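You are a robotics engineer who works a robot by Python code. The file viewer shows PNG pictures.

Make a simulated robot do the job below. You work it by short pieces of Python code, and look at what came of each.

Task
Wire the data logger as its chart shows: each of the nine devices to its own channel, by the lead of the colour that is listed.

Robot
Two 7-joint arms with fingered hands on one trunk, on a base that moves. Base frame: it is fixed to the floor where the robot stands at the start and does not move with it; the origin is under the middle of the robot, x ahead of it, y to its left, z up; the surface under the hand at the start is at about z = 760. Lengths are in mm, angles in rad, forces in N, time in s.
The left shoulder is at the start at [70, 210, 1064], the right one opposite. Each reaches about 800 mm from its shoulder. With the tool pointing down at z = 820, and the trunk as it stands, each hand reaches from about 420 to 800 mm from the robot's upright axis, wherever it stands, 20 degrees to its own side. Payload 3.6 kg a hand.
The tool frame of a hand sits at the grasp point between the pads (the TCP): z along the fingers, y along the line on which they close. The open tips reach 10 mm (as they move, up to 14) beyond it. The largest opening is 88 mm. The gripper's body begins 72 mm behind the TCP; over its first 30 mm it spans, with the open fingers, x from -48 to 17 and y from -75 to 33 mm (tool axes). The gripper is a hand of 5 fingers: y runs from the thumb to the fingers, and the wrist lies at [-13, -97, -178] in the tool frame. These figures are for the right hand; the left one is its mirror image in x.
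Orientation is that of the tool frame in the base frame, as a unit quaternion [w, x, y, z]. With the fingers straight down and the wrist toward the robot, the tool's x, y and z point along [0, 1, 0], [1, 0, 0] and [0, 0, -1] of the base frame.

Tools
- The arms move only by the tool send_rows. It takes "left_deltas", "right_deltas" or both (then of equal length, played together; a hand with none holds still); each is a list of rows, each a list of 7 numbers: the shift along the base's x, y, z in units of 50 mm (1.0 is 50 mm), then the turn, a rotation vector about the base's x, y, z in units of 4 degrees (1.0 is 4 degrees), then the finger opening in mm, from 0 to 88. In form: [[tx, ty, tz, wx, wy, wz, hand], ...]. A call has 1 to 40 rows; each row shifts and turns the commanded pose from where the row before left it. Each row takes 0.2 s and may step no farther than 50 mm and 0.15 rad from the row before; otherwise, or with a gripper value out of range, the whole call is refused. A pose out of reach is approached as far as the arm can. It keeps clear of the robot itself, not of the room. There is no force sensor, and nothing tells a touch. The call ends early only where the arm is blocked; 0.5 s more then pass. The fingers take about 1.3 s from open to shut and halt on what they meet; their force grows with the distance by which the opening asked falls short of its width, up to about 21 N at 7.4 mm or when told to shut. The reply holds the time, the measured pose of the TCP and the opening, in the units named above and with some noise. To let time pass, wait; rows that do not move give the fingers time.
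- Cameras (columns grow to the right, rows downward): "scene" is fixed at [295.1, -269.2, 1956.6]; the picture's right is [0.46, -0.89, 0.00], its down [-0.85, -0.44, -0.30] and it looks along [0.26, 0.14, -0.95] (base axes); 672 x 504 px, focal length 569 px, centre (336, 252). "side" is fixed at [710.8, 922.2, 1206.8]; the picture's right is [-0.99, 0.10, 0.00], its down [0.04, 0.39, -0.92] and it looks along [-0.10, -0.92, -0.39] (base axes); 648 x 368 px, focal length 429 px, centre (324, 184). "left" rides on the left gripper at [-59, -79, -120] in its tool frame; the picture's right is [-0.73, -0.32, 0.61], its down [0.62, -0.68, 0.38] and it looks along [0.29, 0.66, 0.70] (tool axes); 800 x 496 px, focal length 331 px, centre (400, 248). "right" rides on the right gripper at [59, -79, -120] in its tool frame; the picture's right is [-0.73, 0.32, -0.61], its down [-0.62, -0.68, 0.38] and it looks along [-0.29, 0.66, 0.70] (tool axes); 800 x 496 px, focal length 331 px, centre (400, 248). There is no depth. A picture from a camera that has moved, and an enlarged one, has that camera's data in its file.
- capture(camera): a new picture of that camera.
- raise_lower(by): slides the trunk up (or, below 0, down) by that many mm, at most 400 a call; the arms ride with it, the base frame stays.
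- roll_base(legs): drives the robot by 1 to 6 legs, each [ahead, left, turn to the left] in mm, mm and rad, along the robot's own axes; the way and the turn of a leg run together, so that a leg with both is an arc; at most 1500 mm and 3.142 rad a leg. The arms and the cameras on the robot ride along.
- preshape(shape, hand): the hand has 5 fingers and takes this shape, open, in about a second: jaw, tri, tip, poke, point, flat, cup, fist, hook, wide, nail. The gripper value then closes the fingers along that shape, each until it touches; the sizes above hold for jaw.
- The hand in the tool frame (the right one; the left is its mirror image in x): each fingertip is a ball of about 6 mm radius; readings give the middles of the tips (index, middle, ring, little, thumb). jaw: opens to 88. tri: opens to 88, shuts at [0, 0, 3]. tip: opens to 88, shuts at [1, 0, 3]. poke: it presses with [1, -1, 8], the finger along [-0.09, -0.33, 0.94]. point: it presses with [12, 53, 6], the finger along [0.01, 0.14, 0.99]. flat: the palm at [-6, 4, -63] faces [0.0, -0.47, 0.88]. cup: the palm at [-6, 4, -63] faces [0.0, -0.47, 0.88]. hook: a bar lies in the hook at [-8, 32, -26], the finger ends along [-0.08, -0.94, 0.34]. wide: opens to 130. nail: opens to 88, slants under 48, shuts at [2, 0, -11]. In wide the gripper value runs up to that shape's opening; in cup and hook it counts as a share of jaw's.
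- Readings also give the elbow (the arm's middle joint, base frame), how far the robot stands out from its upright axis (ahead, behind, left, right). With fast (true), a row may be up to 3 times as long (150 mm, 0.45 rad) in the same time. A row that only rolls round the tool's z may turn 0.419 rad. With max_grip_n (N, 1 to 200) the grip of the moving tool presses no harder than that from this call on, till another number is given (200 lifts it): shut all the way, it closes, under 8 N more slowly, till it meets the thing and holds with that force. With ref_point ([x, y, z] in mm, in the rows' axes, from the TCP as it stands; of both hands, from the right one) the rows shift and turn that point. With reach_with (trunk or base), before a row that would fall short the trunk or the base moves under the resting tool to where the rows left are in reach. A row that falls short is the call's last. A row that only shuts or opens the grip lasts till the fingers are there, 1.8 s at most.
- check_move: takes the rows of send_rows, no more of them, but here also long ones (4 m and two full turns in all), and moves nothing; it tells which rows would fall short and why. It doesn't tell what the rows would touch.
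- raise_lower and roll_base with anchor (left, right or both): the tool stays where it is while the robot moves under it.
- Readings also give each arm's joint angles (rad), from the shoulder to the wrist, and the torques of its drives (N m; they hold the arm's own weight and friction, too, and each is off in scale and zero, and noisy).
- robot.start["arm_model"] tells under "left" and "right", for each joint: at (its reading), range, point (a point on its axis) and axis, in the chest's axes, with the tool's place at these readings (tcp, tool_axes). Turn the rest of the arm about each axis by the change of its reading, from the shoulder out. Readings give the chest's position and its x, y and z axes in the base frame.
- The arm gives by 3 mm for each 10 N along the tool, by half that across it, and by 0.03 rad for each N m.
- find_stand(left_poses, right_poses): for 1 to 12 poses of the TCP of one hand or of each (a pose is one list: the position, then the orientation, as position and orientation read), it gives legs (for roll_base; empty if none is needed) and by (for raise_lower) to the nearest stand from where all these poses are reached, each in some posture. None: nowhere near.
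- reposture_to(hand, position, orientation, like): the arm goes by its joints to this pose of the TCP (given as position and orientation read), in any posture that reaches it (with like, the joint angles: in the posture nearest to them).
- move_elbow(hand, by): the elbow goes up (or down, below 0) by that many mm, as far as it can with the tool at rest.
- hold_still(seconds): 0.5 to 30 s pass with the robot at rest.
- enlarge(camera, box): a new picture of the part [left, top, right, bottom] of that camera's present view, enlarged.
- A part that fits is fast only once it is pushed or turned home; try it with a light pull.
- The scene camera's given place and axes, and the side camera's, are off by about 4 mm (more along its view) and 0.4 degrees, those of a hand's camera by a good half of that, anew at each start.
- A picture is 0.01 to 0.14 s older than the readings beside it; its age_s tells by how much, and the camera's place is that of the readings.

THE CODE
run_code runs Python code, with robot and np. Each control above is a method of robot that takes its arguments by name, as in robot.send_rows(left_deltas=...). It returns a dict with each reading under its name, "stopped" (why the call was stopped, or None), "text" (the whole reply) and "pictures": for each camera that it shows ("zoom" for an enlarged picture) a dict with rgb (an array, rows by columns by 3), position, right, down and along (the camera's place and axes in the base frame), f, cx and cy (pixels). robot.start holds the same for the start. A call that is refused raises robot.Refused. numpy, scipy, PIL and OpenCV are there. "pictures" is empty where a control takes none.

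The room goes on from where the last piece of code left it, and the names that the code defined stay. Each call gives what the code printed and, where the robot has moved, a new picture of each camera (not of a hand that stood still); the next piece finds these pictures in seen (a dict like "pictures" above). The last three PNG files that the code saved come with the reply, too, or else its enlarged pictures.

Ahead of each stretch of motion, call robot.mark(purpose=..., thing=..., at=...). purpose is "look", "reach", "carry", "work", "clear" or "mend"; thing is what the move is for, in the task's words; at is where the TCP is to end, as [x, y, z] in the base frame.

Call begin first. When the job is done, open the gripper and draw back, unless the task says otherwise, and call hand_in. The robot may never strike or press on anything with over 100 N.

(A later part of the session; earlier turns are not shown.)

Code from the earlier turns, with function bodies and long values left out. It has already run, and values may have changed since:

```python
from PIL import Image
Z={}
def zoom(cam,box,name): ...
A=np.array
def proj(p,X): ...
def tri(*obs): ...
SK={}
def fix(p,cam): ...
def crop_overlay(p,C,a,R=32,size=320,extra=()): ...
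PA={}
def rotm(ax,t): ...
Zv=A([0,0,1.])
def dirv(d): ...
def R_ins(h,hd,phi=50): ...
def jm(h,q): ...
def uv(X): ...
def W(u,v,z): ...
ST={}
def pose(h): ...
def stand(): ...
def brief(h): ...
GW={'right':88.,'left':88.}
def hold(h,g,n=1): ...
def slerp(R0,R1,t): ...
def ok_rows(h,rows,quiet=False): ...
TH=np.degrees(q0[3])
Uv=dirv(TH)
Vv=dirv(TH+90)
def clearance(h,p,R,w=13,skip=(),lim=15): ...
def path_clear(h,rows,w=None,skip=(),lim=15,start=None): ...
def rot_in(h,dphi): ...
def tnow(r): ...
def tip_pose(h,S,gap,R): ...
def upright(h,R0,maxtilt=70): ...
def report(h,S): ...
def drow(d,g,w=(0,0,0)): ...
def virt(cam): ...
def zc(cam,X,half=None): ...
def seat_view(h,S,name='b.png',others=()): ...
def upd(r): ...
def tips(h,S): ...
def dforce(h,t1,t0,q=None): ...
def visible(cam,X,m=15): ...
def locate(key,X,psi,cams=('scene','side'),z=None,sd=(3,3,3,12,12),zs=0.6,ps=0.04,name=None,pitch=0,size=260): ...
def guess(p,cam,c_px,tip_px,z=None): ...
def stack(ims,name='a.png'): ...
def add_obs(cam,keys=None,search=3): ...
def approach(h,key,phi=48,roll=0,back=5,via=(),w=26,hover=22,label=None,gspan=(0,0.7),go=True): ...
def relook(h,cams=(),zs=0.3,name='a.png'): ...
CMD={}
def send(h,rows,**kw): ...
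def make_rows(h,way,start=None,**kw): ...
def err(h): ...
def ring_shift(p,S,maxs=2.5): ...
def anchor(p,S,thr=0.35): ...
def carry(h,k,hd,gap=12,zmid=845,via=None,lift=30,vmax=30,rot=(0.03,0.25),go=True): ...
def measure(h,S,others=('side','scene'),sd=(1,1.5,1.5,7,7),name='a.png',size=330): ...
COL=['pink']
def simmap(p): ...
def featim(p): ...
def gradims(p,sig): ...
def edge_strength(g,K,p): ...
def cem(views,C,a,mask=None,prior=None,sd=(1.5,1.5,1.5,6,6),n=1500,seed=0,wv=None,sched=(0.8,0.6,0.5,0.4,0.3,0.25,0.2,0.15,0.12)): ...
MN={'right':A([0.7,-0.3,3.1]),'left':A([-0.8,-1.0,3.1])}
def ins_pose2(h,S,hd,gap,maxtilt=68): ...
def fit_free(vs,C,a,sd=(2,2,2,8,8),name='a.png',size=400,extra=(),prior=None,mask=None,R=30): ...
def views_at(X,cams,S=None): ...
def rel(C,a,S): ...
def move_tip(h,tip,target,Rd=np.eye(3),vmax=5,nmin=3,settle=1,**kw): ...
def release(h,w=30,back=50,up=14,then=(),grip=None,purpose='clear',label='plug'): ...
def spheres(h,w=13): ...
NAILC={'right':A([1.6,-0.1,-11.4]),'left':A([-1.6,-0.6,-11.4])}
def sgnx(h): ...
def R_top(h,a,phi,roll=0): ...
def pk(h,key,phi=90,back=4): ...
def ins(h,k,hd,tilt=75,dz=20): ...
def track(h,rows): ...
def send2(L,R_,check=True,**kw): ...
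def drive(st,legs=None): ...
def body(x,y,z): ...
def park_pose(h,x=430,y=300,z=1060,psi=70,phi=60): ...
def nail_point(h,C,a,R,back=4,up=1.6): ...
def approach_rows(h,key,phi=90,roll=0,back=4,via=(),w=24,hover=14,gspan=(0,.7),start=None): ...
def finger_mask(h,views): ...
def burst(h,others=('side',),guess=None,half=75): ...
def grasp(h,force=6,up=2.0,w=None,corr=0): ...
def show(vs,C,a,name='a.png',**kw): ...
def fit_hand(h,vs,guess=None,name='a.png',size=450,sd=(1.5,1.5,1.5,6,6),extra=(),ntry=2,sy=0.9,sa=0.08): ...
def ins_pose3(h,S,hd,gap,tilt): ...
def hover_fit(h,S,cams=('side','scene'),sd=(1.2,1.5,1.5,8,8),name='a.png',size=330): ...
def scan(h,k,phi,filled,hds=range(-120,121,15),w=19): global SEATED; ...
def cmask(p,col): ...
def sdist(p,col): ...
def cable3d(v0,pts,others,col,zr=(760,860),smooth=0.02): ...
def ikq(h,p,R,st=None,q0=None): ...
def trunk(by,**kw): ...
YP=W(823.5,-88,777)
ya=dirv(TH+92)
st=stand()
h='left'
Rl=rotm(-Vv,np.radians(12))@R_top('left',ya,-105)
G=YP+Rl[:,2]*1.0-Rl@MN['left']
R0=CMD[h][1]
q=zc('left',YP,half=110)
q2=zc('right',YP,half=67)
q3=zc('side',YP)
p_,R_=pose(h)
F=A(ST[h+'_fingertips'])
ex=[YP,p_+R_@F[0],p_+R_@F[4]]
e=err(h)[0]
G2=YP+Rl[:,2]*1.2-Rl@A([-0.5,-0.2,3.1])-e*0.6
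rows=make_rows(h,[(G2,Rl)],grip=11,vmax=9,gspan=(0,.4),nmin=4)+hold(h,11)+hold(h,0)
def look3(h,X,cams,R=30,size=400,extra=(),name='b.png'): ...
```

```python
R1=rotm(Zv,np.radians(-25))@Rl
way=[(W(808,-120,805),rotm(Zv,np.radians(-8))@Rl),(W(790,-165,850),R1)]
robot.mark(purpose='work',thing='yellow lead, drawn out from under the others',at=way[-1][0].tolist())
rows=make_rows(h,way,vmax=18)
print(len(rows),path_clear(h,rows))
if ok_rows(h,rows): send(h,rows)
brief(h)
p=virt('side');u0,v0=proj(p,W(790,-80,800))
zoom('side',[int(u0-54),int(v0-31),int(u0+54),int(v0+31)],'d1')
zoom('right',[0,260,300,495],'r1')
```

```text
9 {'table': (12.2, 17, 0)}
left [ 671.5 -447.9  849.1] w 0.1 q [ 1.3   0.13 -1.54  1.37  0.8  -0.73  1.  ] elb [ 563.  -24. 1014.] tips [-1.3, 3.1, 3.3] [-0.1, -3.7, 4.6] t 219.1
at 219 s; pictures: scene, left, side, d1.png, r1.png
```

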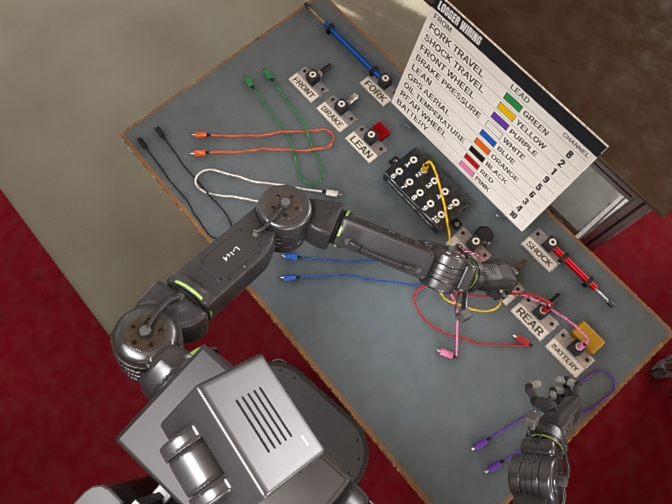

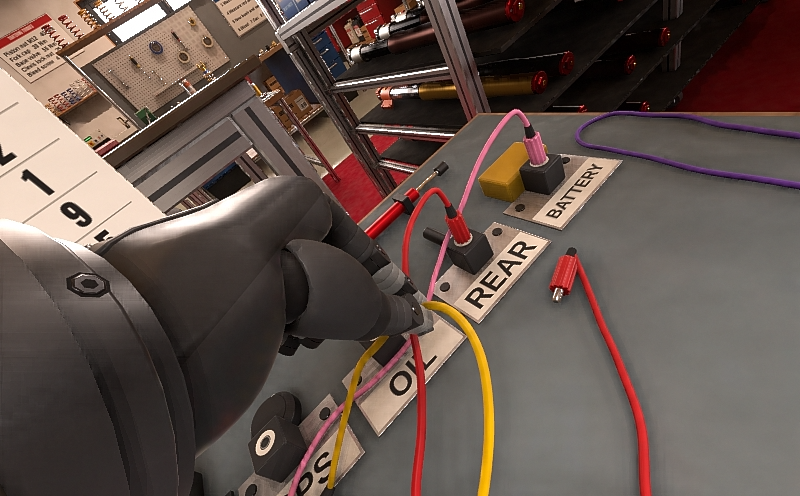

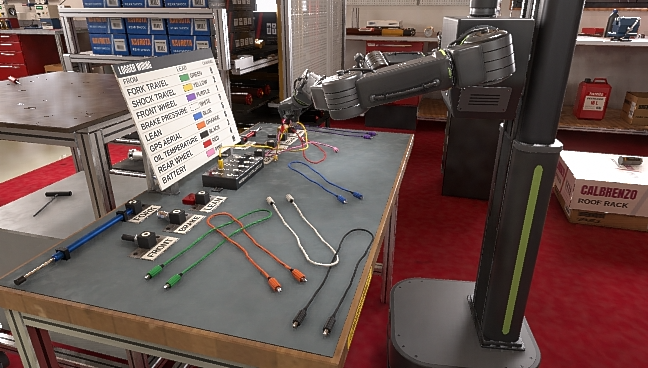

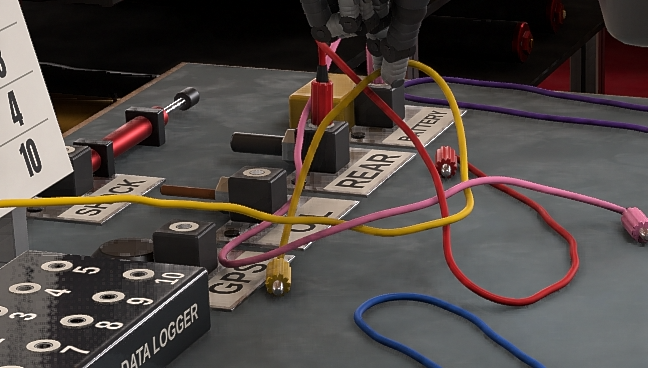

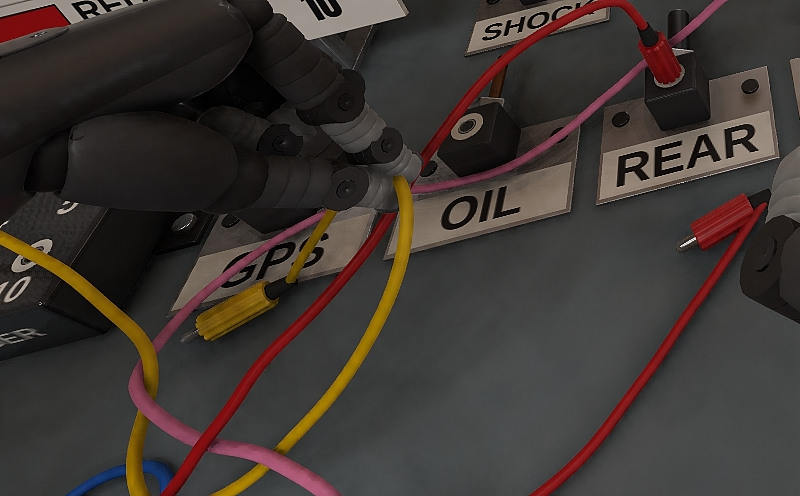

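```python
R2=rotm(-Vv,np.radians(15))@rotm(-Uv,np.radians(22))@rotm(Zv,np.radians(-72))@R_top('left',ya,-90)
P2=W(785,-195,990)
q,e,P=ikq('left',P2,R2,q0=A(ST['left_joint angles']));print(np.round(q,2),round(e,1),round(jm('left',q).min(),2))
R0=CMD[h][1]
way=[(W(785,-165,915),slerp(R0,R2,.45)),(P2,R2)]
robot.mark(purpose='carry',thing='yellow lead, its plug to the right hand',at=P2.tolist())
rows=make_rows(h,way,vmax=18)+hold(h,0,2)
print(len(rows),path_clear(h,rows))
if ok_rows(h,rows): send(h,rows)
brief(h)
p=virt('side');u0,v0=proj(p,W(790,-150,870))
zoom('side',[int(u0-80),int(v0-45),int(u0+80),int(v0+45)],'d1')
zoom('right',[0,100,400,400],'r1')
```

```text
[ 1.56  0.12 -1.53  1.24  1.91 -0.55 -0.54] 0.1 0.52
13 {}
left [ 655.2 -473.5  991.1] w 0.1 q [ 1.47  0.12 -1.41  1.27  1.74 -0.61 -0.48] elb [ 570.  -31. 1081.] tips [-1.3, 3.1, 3.3] [-0.1, -3.7, 4.6] t 221.8
at 222 s; pictures: scene, left, side, d1.png, r1.png
```

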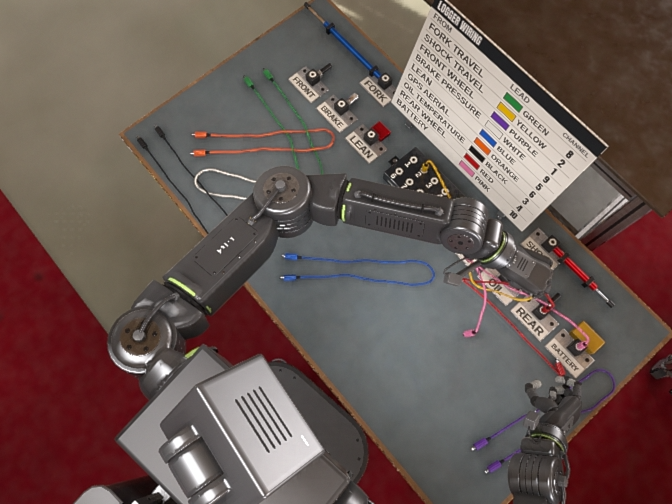

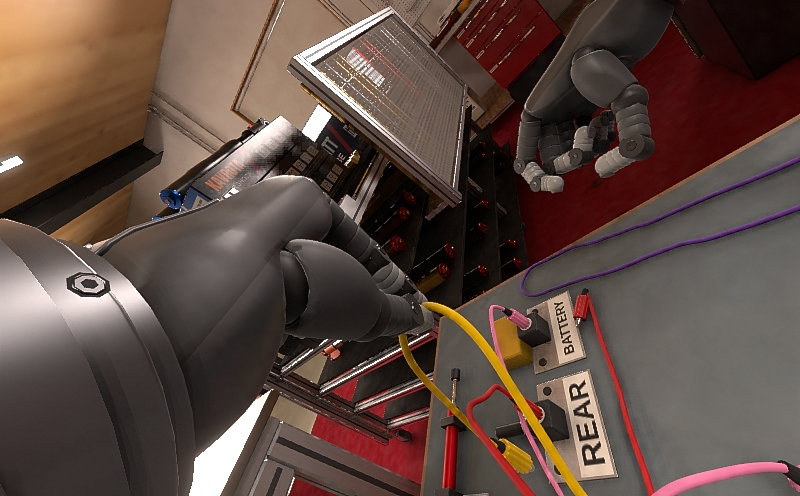

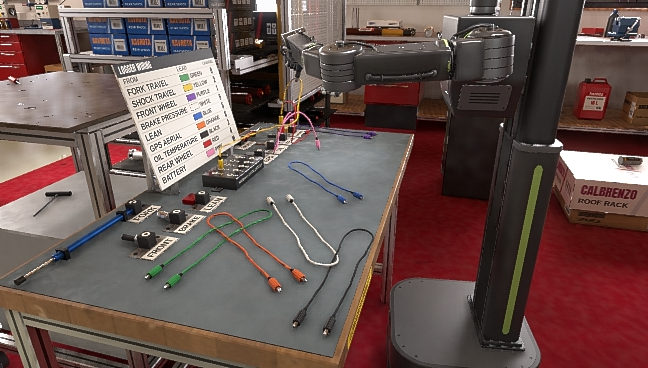

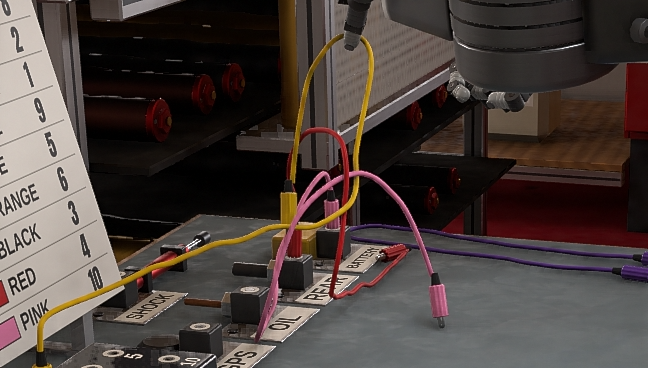

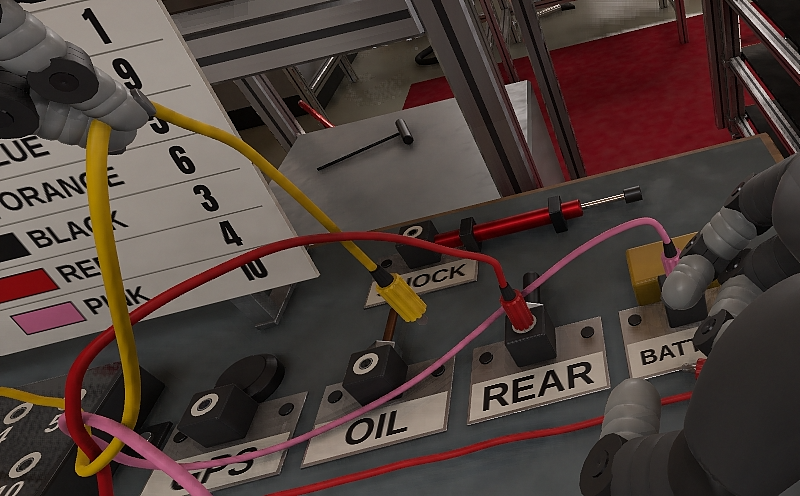

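```python
zoom('left',[390,280,700,495],'l1')
d1,r1,l1=fix(Z['d1'],'side'),fix(Z['r1'],'right'),fix(Z['l1'],'left')
X=tri([(d1,(288,207)),(r1,(402,298))]) if False else None
zoom('scene',[440,230,600,380],'s1');s1=fix(Z['s1'],'scene')
print('red');RD=cable3d(r1,[(500,270),(480,257),(440,248),(400,240),(350,237),(300,241),(250,258),(200,283),(150,307),(110,335),(80,365),(72,400),(80,435),(100,470)],[d1,l1,s1],'red',zr=(800,960))
print('yellow plug leg');YL=cable3d(r1,[(180,118),(230,142),(280,183),(320,217),(365,259),(400,297)],[d1,l1],'yellow',zr=(800,1000),smooth=0.001)
print('yellow other leg');YO=cable3d(r1,[(97,150),(98,200),(108,260),(120,320),(131,380),(122,435),(95,465)],[d1,l1],'yellow',zr=(800,1000),smooth=0.001)
```

```text
red
[ 858.8 -249.6  836.5] 0.2
[ 856.8 -243.8  850.5] -1.8
[ 855.9 -227.8  863.5] -2.6
[ 848.8 -215.7  879.5] -2.2
[ 833.2 -205.1  898.5] 5.8
[ 821.1 -193.7  910.5] 1.4
[ 810.1 -180.4  915.5] 1.5
[ 798.1 -167.8  918. ] 0.3
[ 788.2 -155.9  920. ] -4.7
[ 779.3 -145.8  919. ] -4.2
[ 773.1 -135.4  914.5] -2.3
[ 767.4 -127.8  905. ] -3.1
[ 764.8 -119.   890. ] -3.5
[ 747.3 -135.7  889.5] 3.0
yellow plug leg
[ 806.5 -199.   974.5] -2.2
[ 818.6 -199.   958.5] -2.4
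[ 827.4 -198.5  934.5] -4.0
[ 833.2 -199.6  912. ] -4.5
[ 788.2 -231.8  917.5] -7.3
[ 795.1 -230.   890. ] -10.4
yellow other leg
[ 774.2 -198.4  982.5] -3.3
[ 768.  -193.3  972. ] -4.3
[ 765.1 -183.7  955.5] -4.6
[ 765.7 -169.1  934. ] -5.1
[ 805.8 -101.2  872.5] -5.3
[789.7 -93.7 857.5] -1.6
[783.2 -79.9 850.5] -2.1
at 225 s; pictures: l1.png, s1.png
```

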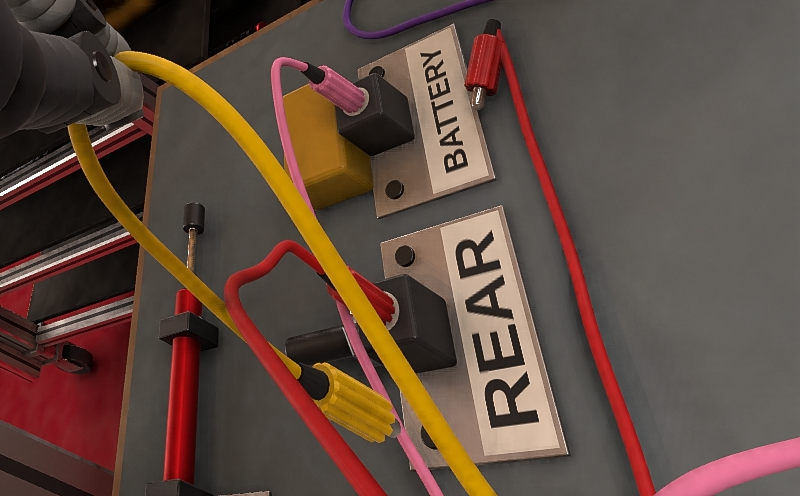

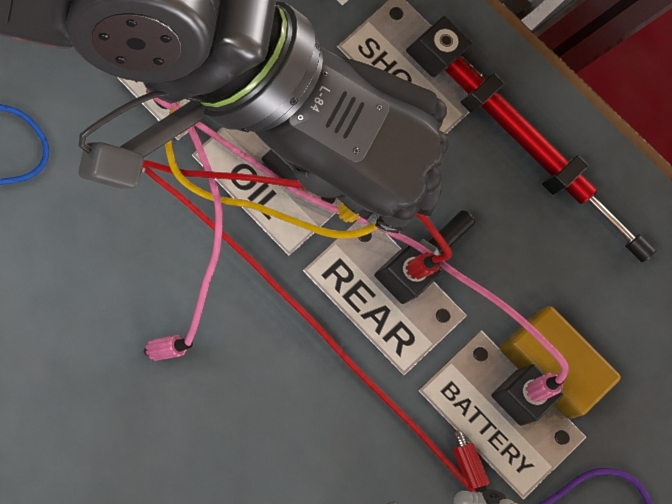

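```python
h='left'
R3=rotm(-Vv,np.radians(25))@rotm(-Uv,np.radians(22))@rotm(Zv,np.radians(-62))@R_top('left',ya,-90)
P3=W(872,-168,968)
q,e,P=ikq('left',P3,R3,q0=A(ST['left_joint angles']));print(np.round(q,2),round(e,1),round(jm('left',q).min(),2),clearance('left',P3,R3,w=30,lim=60))
robot.mark(purpose='carry',thing='yellow lead, its plug to the right hand',at=P3.tolist())
rows=make_rows(h,[(W(835,-180,980),slerp(CMD[h][1],R3,.55)),(P3,R3)],vmax=16)+hold(h,0,2)
print(len(rows),path_clear(h,rows))
if ok_rows(h,rows): send(h,rows)
brief(h)
p=virt('side');u0,v0=proj(p,W(840,-150,860))
zoom('side',[int(u0-70),int(v0-40),int(u0+70),int(v0+40)],'d1')
zoom('right',[60,120,420,420],'r1')
```

```text
[ 1.35 -0.01 -1.22  0.89  1.71 -0.58 -0.79] 0.0 0.39 {}
10 {}
left [ 745.  -481.2  968. ] w 0.1 q [ 1.38  0.02 -1.32  0.94  1.78 -0.52 -0.76] elb [ 563.  -57. 1051.] tips [-1.3, 3.1, 3.3] [-0.1, -3.7, 4.6] t 227.1
at 228 s; pictures: scene, left, side, d1.png, r1.png
```

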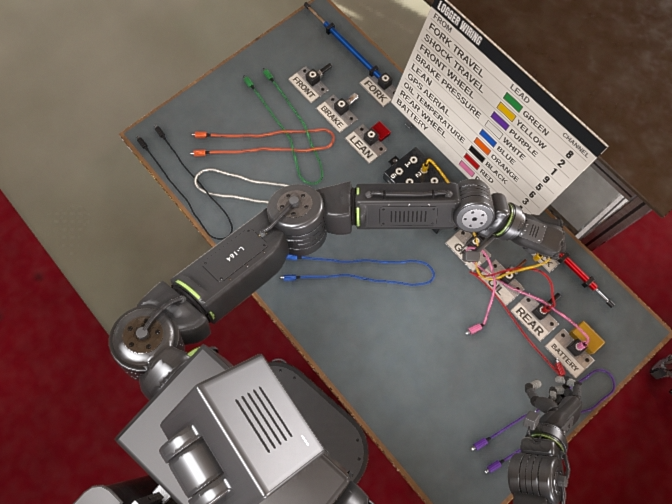

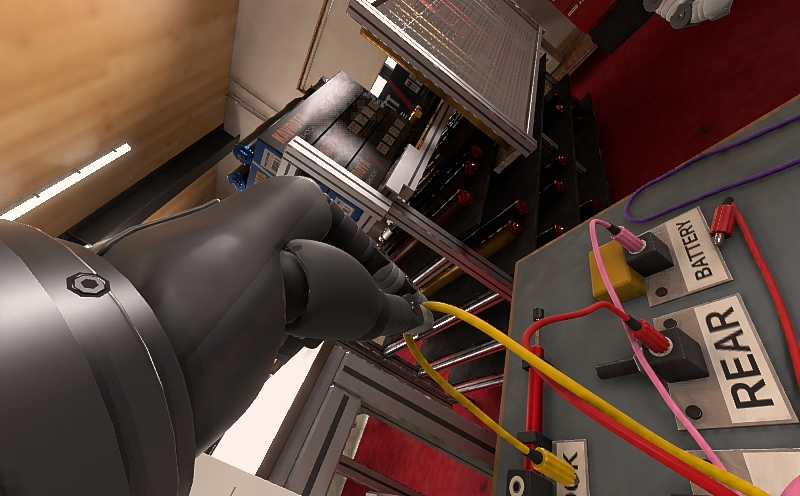

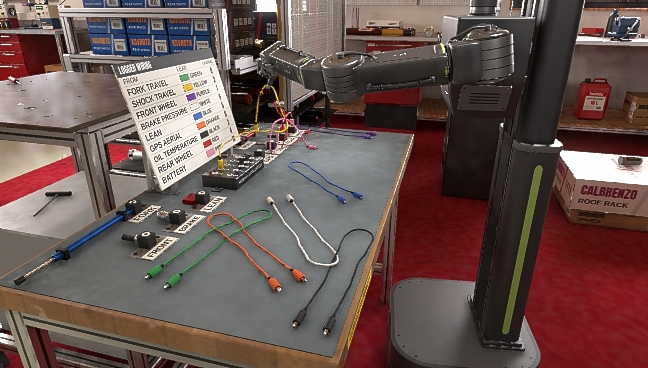

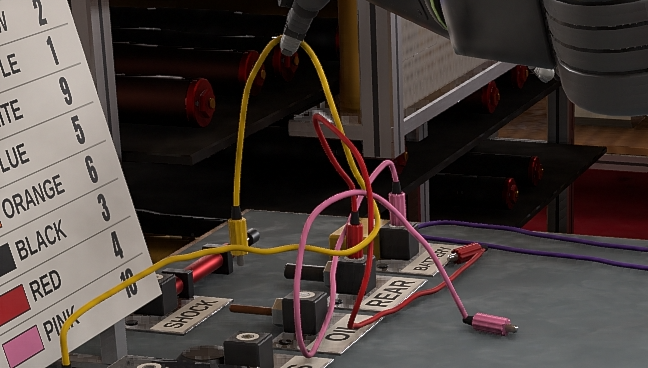

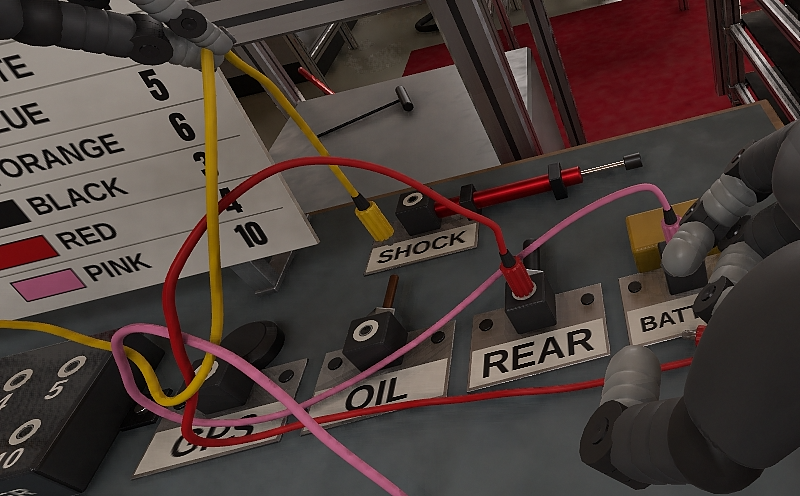

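```python
zoom('left',[400,280,720,495],'l1');zoom('scene',[440,210,600,360],'s1')
d1,r1,l1,s1=fix(Z['d1'],'side'),fix(Z['r1'],'right'),fix(Z['l1'],'left'),fix(Z['s1'],'scene')
X,res=tri((d1,238,235),(r1,376,222));print(uv(X),res)
COL[0]='yellow'
vs=[zc('right',X,half=67),zc('left',X,half=67),zc('side',X),zc('scene',X)]
C,a,s_=fit_free(vs,X,-Zv,size=280);print(uv(C),uv(a*57.3),s_);PA[('yellow',1)]=(C,a)
print('red');RD=cable3d(r1,[(503,245),(490,223),(460,208),(420,187),(380,170),(340,161),(300,162),(260,177),(225,203),(195,238),(174,278),(170,315),(180,355),(192,400),(190,435)],[d1,l1,s1],'red',zr=(760,960),smooth=0.002)
print('yellow other leg');YO=cable3d(r1,[(208,70),(210,130),(211,190),(215,260),(216,320),(208,365),(175,401),(148,375),(100,346),(50,330),(5,324)],[d1,l1,s1],'yellow',zr=(800,1000),smooth=0.001)
```

```text
[ 917.  -161.5  823.6] [1.06, 1.06]
[ 916.7 -160.   821.2] [ -0.7  -0.2 -57.3] 2.128166536878515
red
[ 859.6 -248.8  829.5] -6.2
[ 862.4 -247.   845. ] -4.6
[ 865.7 -235.1  857.5] -2.9
[ 868.4 -220.9  875. ] -4.4
[ 999.6 -141.5  812. ] -6.0
[ 974.9 -133.   841.5] -14.2
[ 945.4 -127.4  864. ] -11.0
[ 852.4 -166.6  911.5] -3.1
[ 840.2 -154.5  910. ] -1.9
[ 826.8 -143.7  905. ] -5.7
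[ 813.7 -134.9  897. ] -6.0
[ 804.9 -128.7  885.5] -7.3
[ 798.2 -122.8  868. ] -3.1
[ 783.2 -125.1  855. ] -0.4
[792. -95. 821.] -3.8
yellow other leg
[ 861.5 -173.3  959. ] -5.3
[ 847.2 -166.9  940.5] -6.4
[ 836.1 -157.3  920. ] -6.3
[ 823.2 -145.9  894. ] -5.3
[ 808.8 -137.4  873. ] -7.5
[ 797.  -128.9  859. ] -2.5
[ 789.9 -110.5  849.5] -3.3
[817.1 -78.8 842. ] 2.7
[839.5 -47.8 848. ] -2.0
[851.3 -22.8 856.5] -0.8
[848.1 -14.7 869.5] -0.9
at 229 s; pictures: l1.png, s1.png, a.png
```

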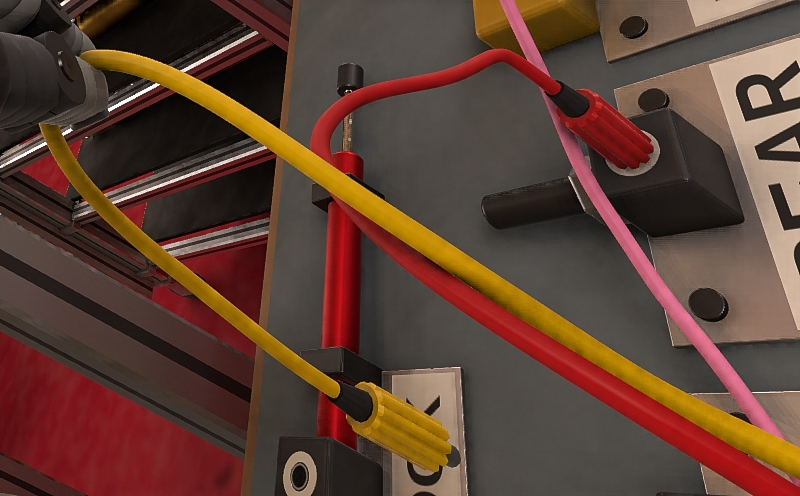

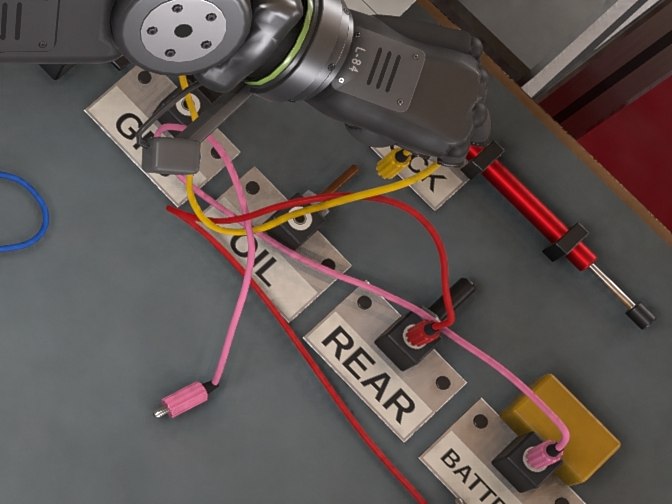

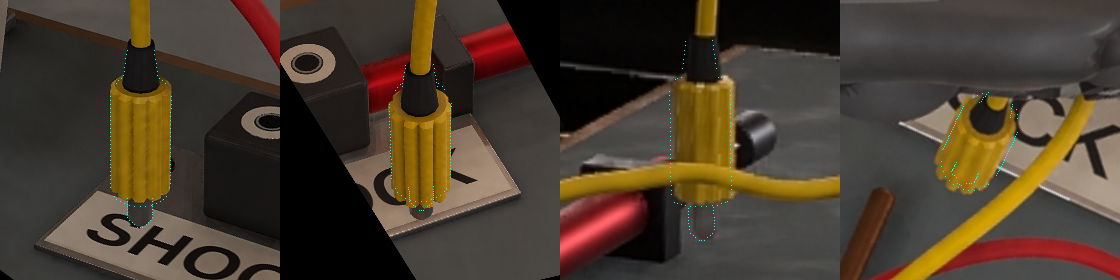

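```python
def hsph(h,p,R,w=13):
    S_=spheres(h,w);return np.c_[p+S_[:,:3]@R.T,S_[:,3]]
def hh_clear(pl,Rl,pr,Rr,wl=13,wr=24):
    a=hsph('left',pl,Rl,wl);b=hsph('right',pr,Rr,wr);d=np.linalg.norm(a[:,None,:3]-b[None,:,:3],axis=2)-a[:,None,3]-b[None,:,3];i=np.unravel_index(d.argmin(),d.shape);return round(d.min(),1),i
def dens(P,step=4):
    P=A(P);return np.vstack([np.linspace(P[i],P[i+1],max(2,int(np.linalg.norm(P[i+1]-P[i])/step))) for i in range(len(P)-1)])
def cab_clear(h,p,R,P,w=24,r=2.5):
    b=hsph(h,p,R,w);P=dens(P);d=np.linalg.norm(b[:,None,:3]-P[None],axis=2)-b[:,None,3]-r;i=np.unravel_index(d.argmin(),d.shape);return round(d.min(),1),int(i[0])
ARCH=A([RD[0],RD[1],RD[2],RD[3],W(866,-203,896),W(860,-184,908),RD[7],RD[8],RD[9],RD[10],RD[11],RD[12]])
S=SK['SHOCK'];dP=S+Zv*19-C
print(uv(S),uv(dP))
pl=CMD['left'][0]+dP
for Rx in (R3,rotm(Zv,np.radians(12))@R3):
    q,e,P=ikq('left',pl,Rx,q0=A(ST['left_joint angles']));print('left',np.round(q,2),round(e,1),round(jm('left',q).min(),2),clearance('left',pl,Rx,w=30,lim=60))
ABS=A([S+W(0,-15,0)-W(0,0,0)-Zv*10,S+W(0,-140,0)-W(0,0,0)-Zv*10])
for hd in(60,75,85,95):
  for ph in(-42,-50):
    R=R_ins('right',TH+hd,ph);p=S+Zv*18-R@NAILC['right']
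    q,e,P=ikq('right',p,R,q0=A(ST['right_joint angles']))
    print(hd,ph,np.round(q,2),round(e,1),round(jm('right',q).min(),2),'arch',cab_clear('right',p,R,ARCH),'abs',cab_clear('right',p,R,ABS,r=10),clearance('right',p,R,24),hh_clear(pl,R3,p,R)[0])
```

```text
[ 985.2 -156.2  787.1] [ 68.6   3.8 -15.1]
left [ 1.48 -0.28 -1.56  0.24  2.58 -0.61 -1.43] 24.1 0.13 {'chart': (54.1, 14)}
left [ 1.47 -0.28 -1.55  0.32  2.29 -0.43 -1.09] 7.1 0.12 {'chart': (57.5, 14)}
60 -42 [ 0.97  0.3  -0.77  0.8   0.46 -0.63  1.37] 0.0 0.7 arch (np.float64(-23.5), 26) abs (np.float64(10.1), 13) {'SHOCK': (11.3, 0)} 15.9
60 -50 [ 0.92  0.32 -0.77  0.82  0.5  -0.49  1.41] 0.0 0.73 arch (np.float64(-20.3), 25) abs (np.float64(3.4), 13) {'SHOCK': (11.3, 0)} 28.4
75 -42 [ 1.04  0.28 -0.76  0.59  1.06 -0.55  0.63] 0.0 0.55 arch (np.float64(-7.8), 26) abs (np.float64(9.9), 13) {'SHOCK': (11.6, 0)} 23.2
75 -50 [ 1.02  0.3  -0.78  0.56  1.36 -0.46  0.45] 0.0 0.52 arch (np.float64(-7.7), 26) abs (np.float64(3.2), 13) {'SHOCK': (11.6, 17)} 36.9
85 -42 [ 1.15  0.19 -0.62  0.25  1.4  -0.63  0.01] 4.1 0.22 arch (np.float64(8.0), 26) abs (np.float64(10.7), 14) {'SHOCK': (11.7, 0)} 28.9
85 -50 [ 1.1   0.19 -0.43  0.29  1.43 -0.64 -0.09] 7.9 0.25 arch (np.float64(8.0), 26) abs (np.float64(4.2), 14) {'SHOCK': (11.7, 17)} 41.6
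95 -42 [ 1.16  0.19 -0.52  0.23  1.42 -0.73 -0.2 ] 19.5 0.2 arch (np.float64(26.4), 26) abs (np.float64(11.5), 14) {'SHOCK': (11.7, 0)} 32.5
95 -50 [ 1.13  0.2  -0.38  0.23  1.47 -0.76 -0.27] 24.6 0.19 arch (np.float64(27.6), 26) abs (np.float64(5.3), 14) {'SHOCK': (11.7, 17)} 42.3
at 229 s; pictures: none, as the robot has not moved
```

```python
h='left'
pl=CMD['left'][0]+dP+Zv*18
yax=R3[:,1]
best=None
for ang in(-25,-15,15,25):
  for yw in(0,10):
    Rx=rotm(Zv,np.radians(yw))@rotm(yax,np.radians(ang))@R3
    q,e,P=ikq('left',pl,Rx,q0=A(ST['left_joint angles']));print(ang,yw,uv(Rx[:,2]*100),np.round(q,2),round(e,1),round(jm('left',q).min(),2),clearance('left',pl,Rx,w=30,lim=60))
```

```text
-25 0 [ -1.  -53.5 -84.5] [ 1.45 -0.26 -0.99  0.2   2.09 -0.9  -1.21] 69.1 0.14 {'chart': (30.1, 16)}
-25 10 [  8.3 -52.9 -84.5] [ 1.46 -0.26 -1.16  0.21  2.22 -0.78 -1.12] 49.5 0.14 {'chart': (32.6, 16)}
-15 0 [ 15.5 -48.2 -86.2] [ 1.51 -0.26 -1.55  0.22  2.64 -0.77 -1.32] 50.3 0.14 {'chart': (42.1, 16)}
-15 10 [ 23.6 -44.8 -86.2] [ 1.5  -0.27 -1.48  0.23  2.48 -0.67 -1.17] 32.2 0.13 {'chart': (46.4, 16)}
15 0 [ 60.2 -24.2 -76.1] [ 1.4  -0.27 -1.08  0.38  1.77 -0.48 -1.25] 0.1 0.13 {}
15 10 [ 63.5 -13.4 -76.1] [ 1.47 -0.18 -1.51  0.63  1.3  -0.28 -0.29] 0.0 0.22 {}
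25 0 [ 72.  -14.4 -67.9] [ 1.42 -0.14 -1.45  0.68  1.34 -0.21 -0.55] 0.0 0.26 {}
25 10 [ 73.4  -1.6 -67.9] [ 1.59 -0.18 -1.88  0.76  0.43 -0.27  0.87] 0.1 0.22 {}
at 229 s; pictures: none, as the robot has not moved
```

```python
R4=rotm(Zv,np.radians(4))@rotm(yax,np.radians(20))@R3
pl=CMD['left'][0]+dP+Zv*14-Uv*5
robot.mark(purpose='carry',thing='yellow plug to SHOCK',at=pl.tolist())
rows=make_rows(h,[(pl,R4)],vmax=11,wmax=0.06)+hold(h,0,3)
print(len(rows),path_clear(h,rows))
if ok_rows(h,rows): send(h,rows)
brief(h)
def hang_fit(X,S,cams=('right','left','scene'),sd=(4,4,4,4,4),size=330,a=-Zv):
    vs=views_at(X,cams,S)
    C,a,s_=fit_free(vs,X,a,sd=sd,size=size,extra=[S]);print(uv(C),round(s_,2));rel(C,a,S);return C,a
C,a=hang_fit(S+Zv*36,S,sd=(6,6,6,4,4))
```

```text
12 {}
left [ 807.3 -500.2  966.7] w 0.1 q [ 1.46 -0.1  -1.57  0.77  1.16 -0.22 -0.18] elb [ 552.  -90. 1073.] tips [-1.3, 3.1, 3.3] [-0.1, -3.7, 4.6] t 231.8
  ring right [ 0.9 -1.3  0.4] 1.26;  ring left [ 0.1 -0.3  0.1] 0.63;  ring scene [-0.   1.7 -0. ] 0.11;
[ 970.9 -164.5  812.5] 1.07
tip-socket [-9.03 -4.08  4.43] tilt [13.8 11. ]
at 232 s; pictures: scene, left, side, a.png
```

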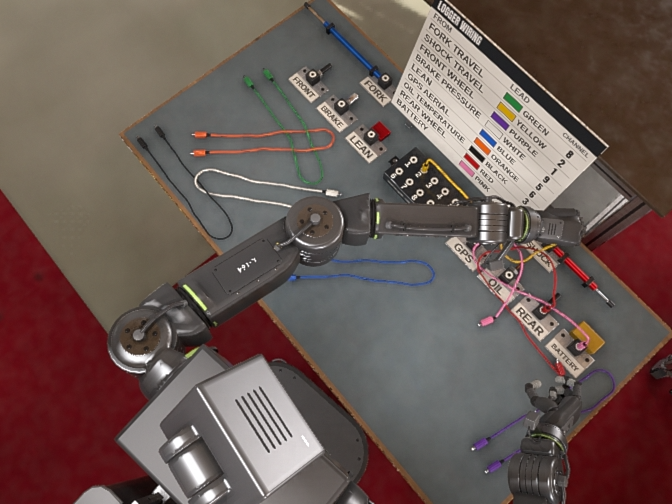

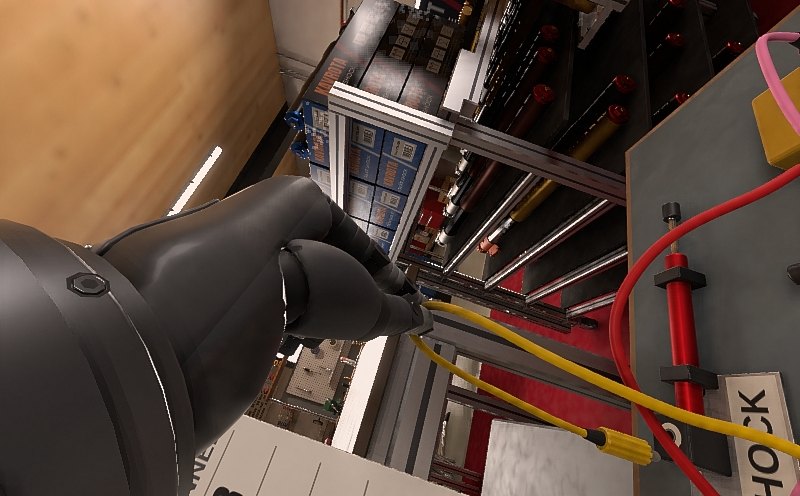

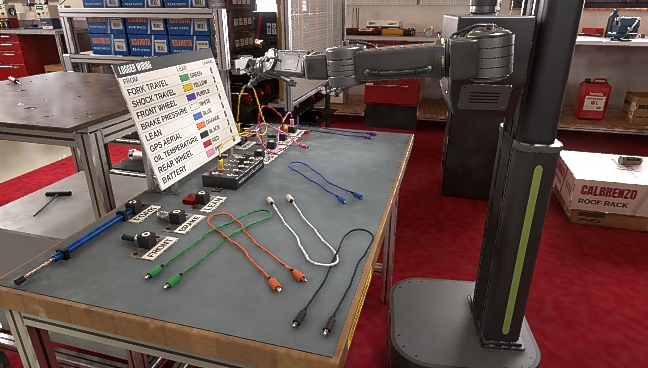

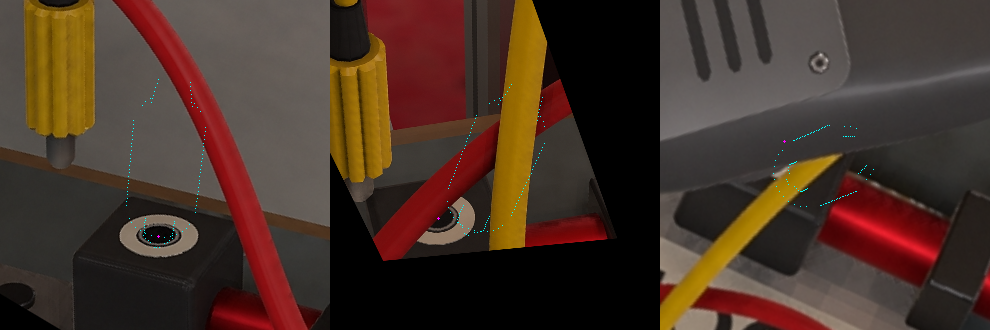

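```python
p=virt('side');u0,v0=proj(p,W(880,-150,870))
zoom('side',[int(u0-70),int(v0-40),int(u0+70),int(v0+40)],'d1')
zoom('right',[60,120,420,420],'r1')
zoom('left',[520,320,800,494],'l1')
```

```text
at 233 s; pictures: d1.png, r1.png, l1.png
```

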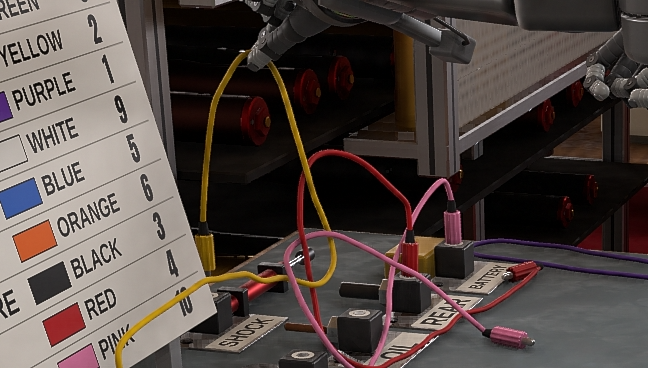

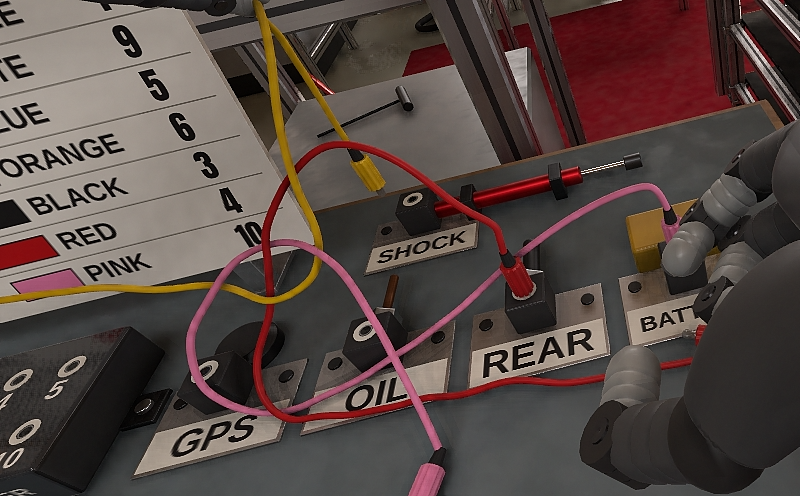

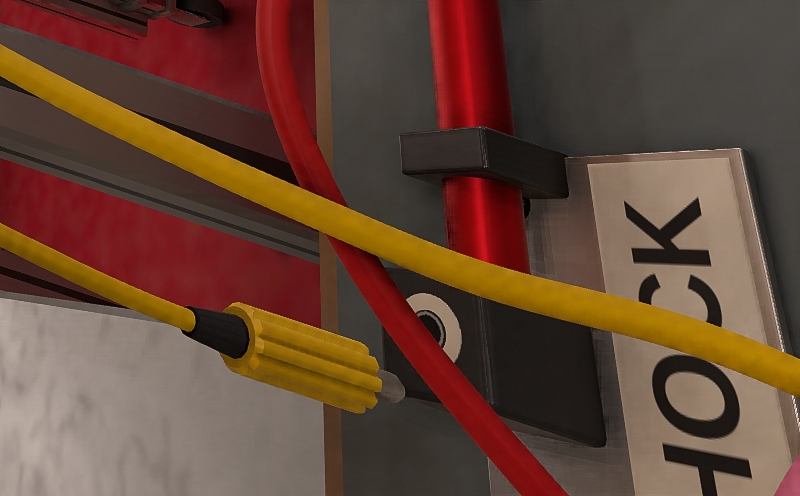

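```python
d1,r1,l1=fix(Z['d1'],'side'),fix(Z['r1'],'right'),fix(Z['l1'],'left')
X,res=tri((l1,303,357),(r1,368,174),(d1,205,252));print(uv(X),res)
C,a=hang_fit(X,S,cams=('right','left'),sd=(2,2,2,4,4))
print('red');RD=cable3d(d1,[(410,228),(407,205),(392,187),(370,168),(345,155),(320,154),(305,172),(300,210),(303,250),(312,290),(320,325),(335,357)],[r1,l1,fix(robot.capture(camera='scene')['pictures']['scene'],'scene')],'red',zr=(760,960),smooth=0.002)
```

```text
[ 977.6 -142.9  823.9] [0.7, 0.5, 0.24]
  ring right [ 0.9 -1.2  0.4] 1.23;  ring left [ 0.1 -0.3  0.1] 0.63;
[ 977.8 -142.   824.2] 1.35
tip-socket [-7.59 14.15 15.12] tilt [-0.5 -0.1]
red
[ 946.2 -470.2  762. ] -5.9
[ 945.4 -463.   784.5] -3.4
[ 958.9 -463.4  799.5] -3.8
[ 977.2 -459.5  816. ] -7.1
[ 963.5 -374.6  846.5] -23.5
[ 983.  -368.2  847.5] -35.7
[1001.1 -376.2  829.5] -30.2
[1016.4 -395.2  791.5] -6.0
[ 885.9 -112.5  840.5] -4.9
[ 931.9 -224.6  776. ] 2.2
[863.1 -83.4 796.5] 1.6
[850.2 -76.8 776.5] -2.8
at 233 s; pictures: a.png
```

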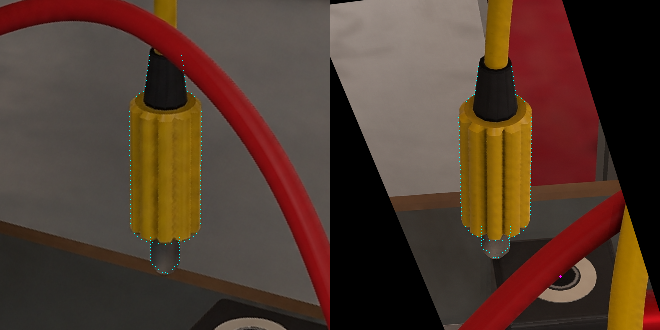

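```python
d=C+22*a-S
rows=make_rows(h,[(CMD[h][0]-d+Zv*3.5,CMD[h][1])],vmax=6,nmin=4)+hold(h,0,3)
send(h,rows)
C,a=hang_fit(S+Zv*25.5,S,cams=('right','left'),sd=(2,2,2,3,3))
```

```text
ring right [ 0.9 -1.2  0.4] 0.94;  ring left [-0.9  0.  -0.9] 0.42;
[ 981.5 -155.   811.3] 1.32
tip-socket [-3.67  1.21  2.19] tilt [0.1 0.1]
at 235 s; pictures: scene, left, side, a.png
```

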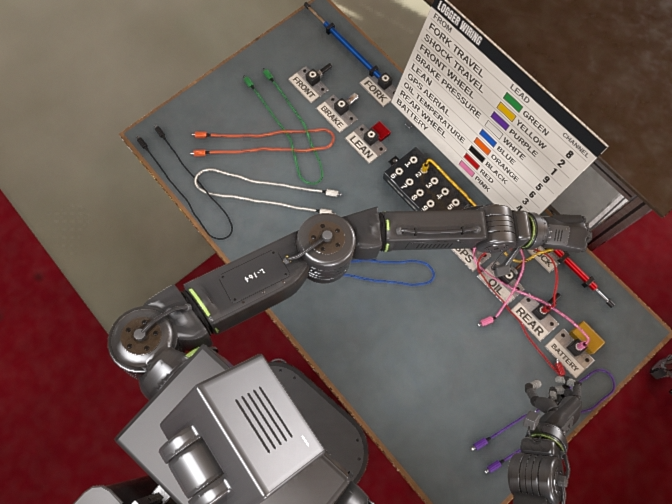

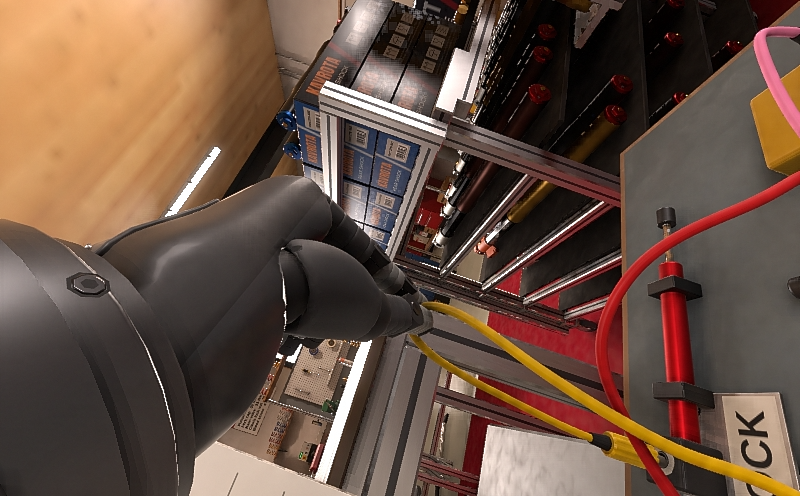

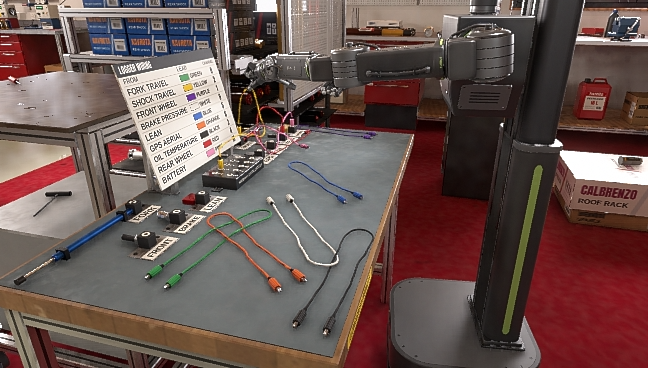

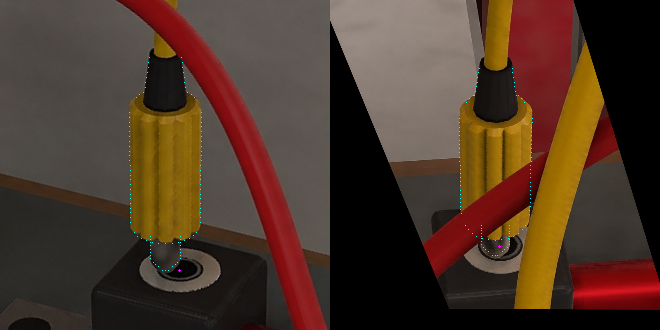

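```python
d=C+22*a-S;print(err(h))
rows=[drow(-d*[1,1,0]*0.55+Zv*0.2,0)]*2+hold(h,0,3)
send(h,rows);print(err(h))
C,a=hang_fit(S+Zv*24.5,S,cams=('right','left'),sd=(1.5,1.5,1.5,3,3))
```

```text
(array([-2.82,  0.31, -0.14]), array([ 0.06, -0.38,  0.3 ]))
(array([-1.08, -0.85, -0.04]), array([ 0.06, -0.38,  0.3 ]))
  ring right [ 0.9 -1.3  0.5] 1.05;  ring left [-0.1  0.5 -0.1] 0.62;
[ 983.1 -155.   813.1] 1.19
tip-socket [-2.36  1.48  4.  ] tilt [-0.7  0.6]
at 237 s; pictures: scene, left, side, a.png
```

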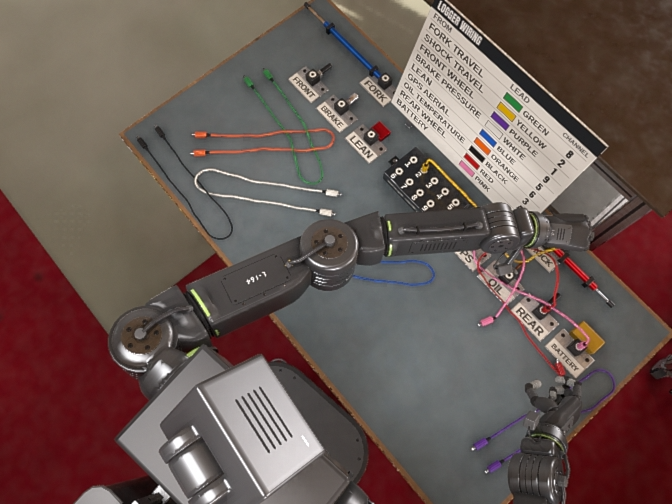

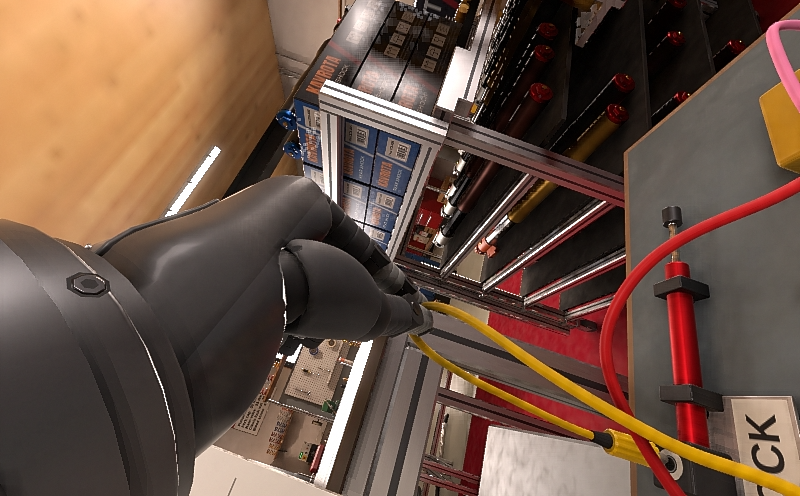

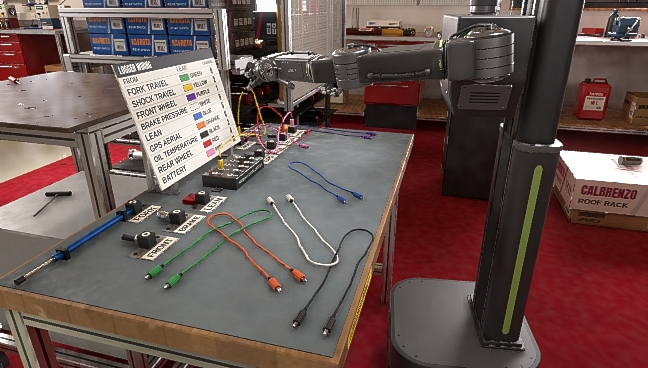

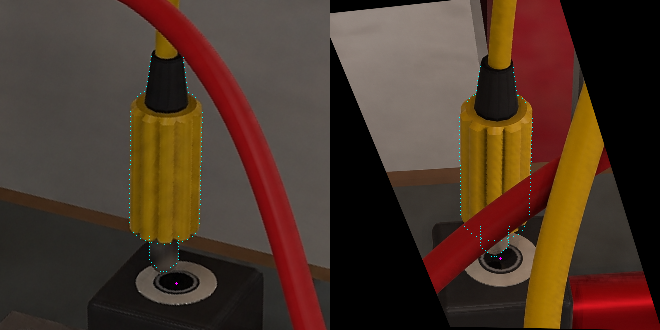

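```python
for i in range(3):
    C,a=hang_fit(S+Zv*25,S,cams=('right','left'),sd=(1.5,1.5,1.5,3,3))
```

```text
ring right [ 0.9 -1.3  0.4] 1.04;  ring left [-0.1  0.4 -0.1] 0.57;
[ 984.7 -155.2  811.5] 1.3
tip-socket [-0.84  1.11  2.44] tilt [-0.9  0.3]
  ring right [ 0.9 -1.3  0.4] 1.03;  ring left [-0.1  0.4 -0.1] 0.58;
[ 984.7 -155.2  811.5] 1.3
tip-socket [-0.84  1.11  2.45] tilt [-0.8  0.3]
  ring right [ 0.9 -1.3  0.4] 1.01;  ring left [-0.1  0.5 -0.1] 0.57;
[ 984.7 -155.2  811.5] 1.29
tip-socket [-0.87  1.1   2.46] tilt [-0.8  0.3]
at 238 s; pictures: a.png
```

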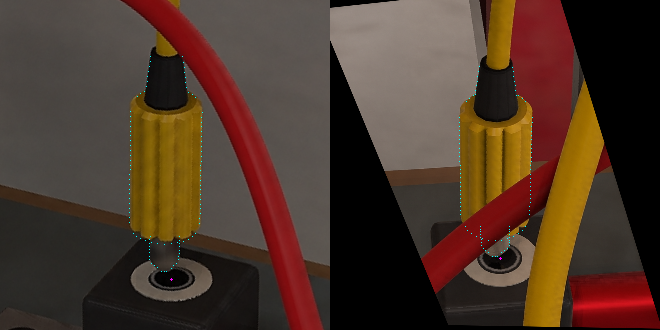

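```python
d=C+22*a-S
rows=[drow(-d*[1,1,0]*1.1,0)]+hold(h,0,2)+[drow(-Zv*1.5,0)]*5+hold(h,0,2)
send(h,rows);print(err(h))
C,a=hang_fit(S+Zv*19,S,cams=('right','left'),sd=(1.5,1.5,2.5,5,5))
```

```text
(array([-0.82, -0.28, -0.04]), array([ 0.06, -0.38,  0.3 ]))
  ring right [ 0.9 -1.3  0.4] 0.95;  ring left [ 0.  -0.8  0.1] 0.52;
[ 990.7 -153.   808.2] 1.3
tip-socket [ 0.47  0.36 -0.13] tilt [-13.   -7.4]
at 240 s; pictures: scene, left, side, a.png
```

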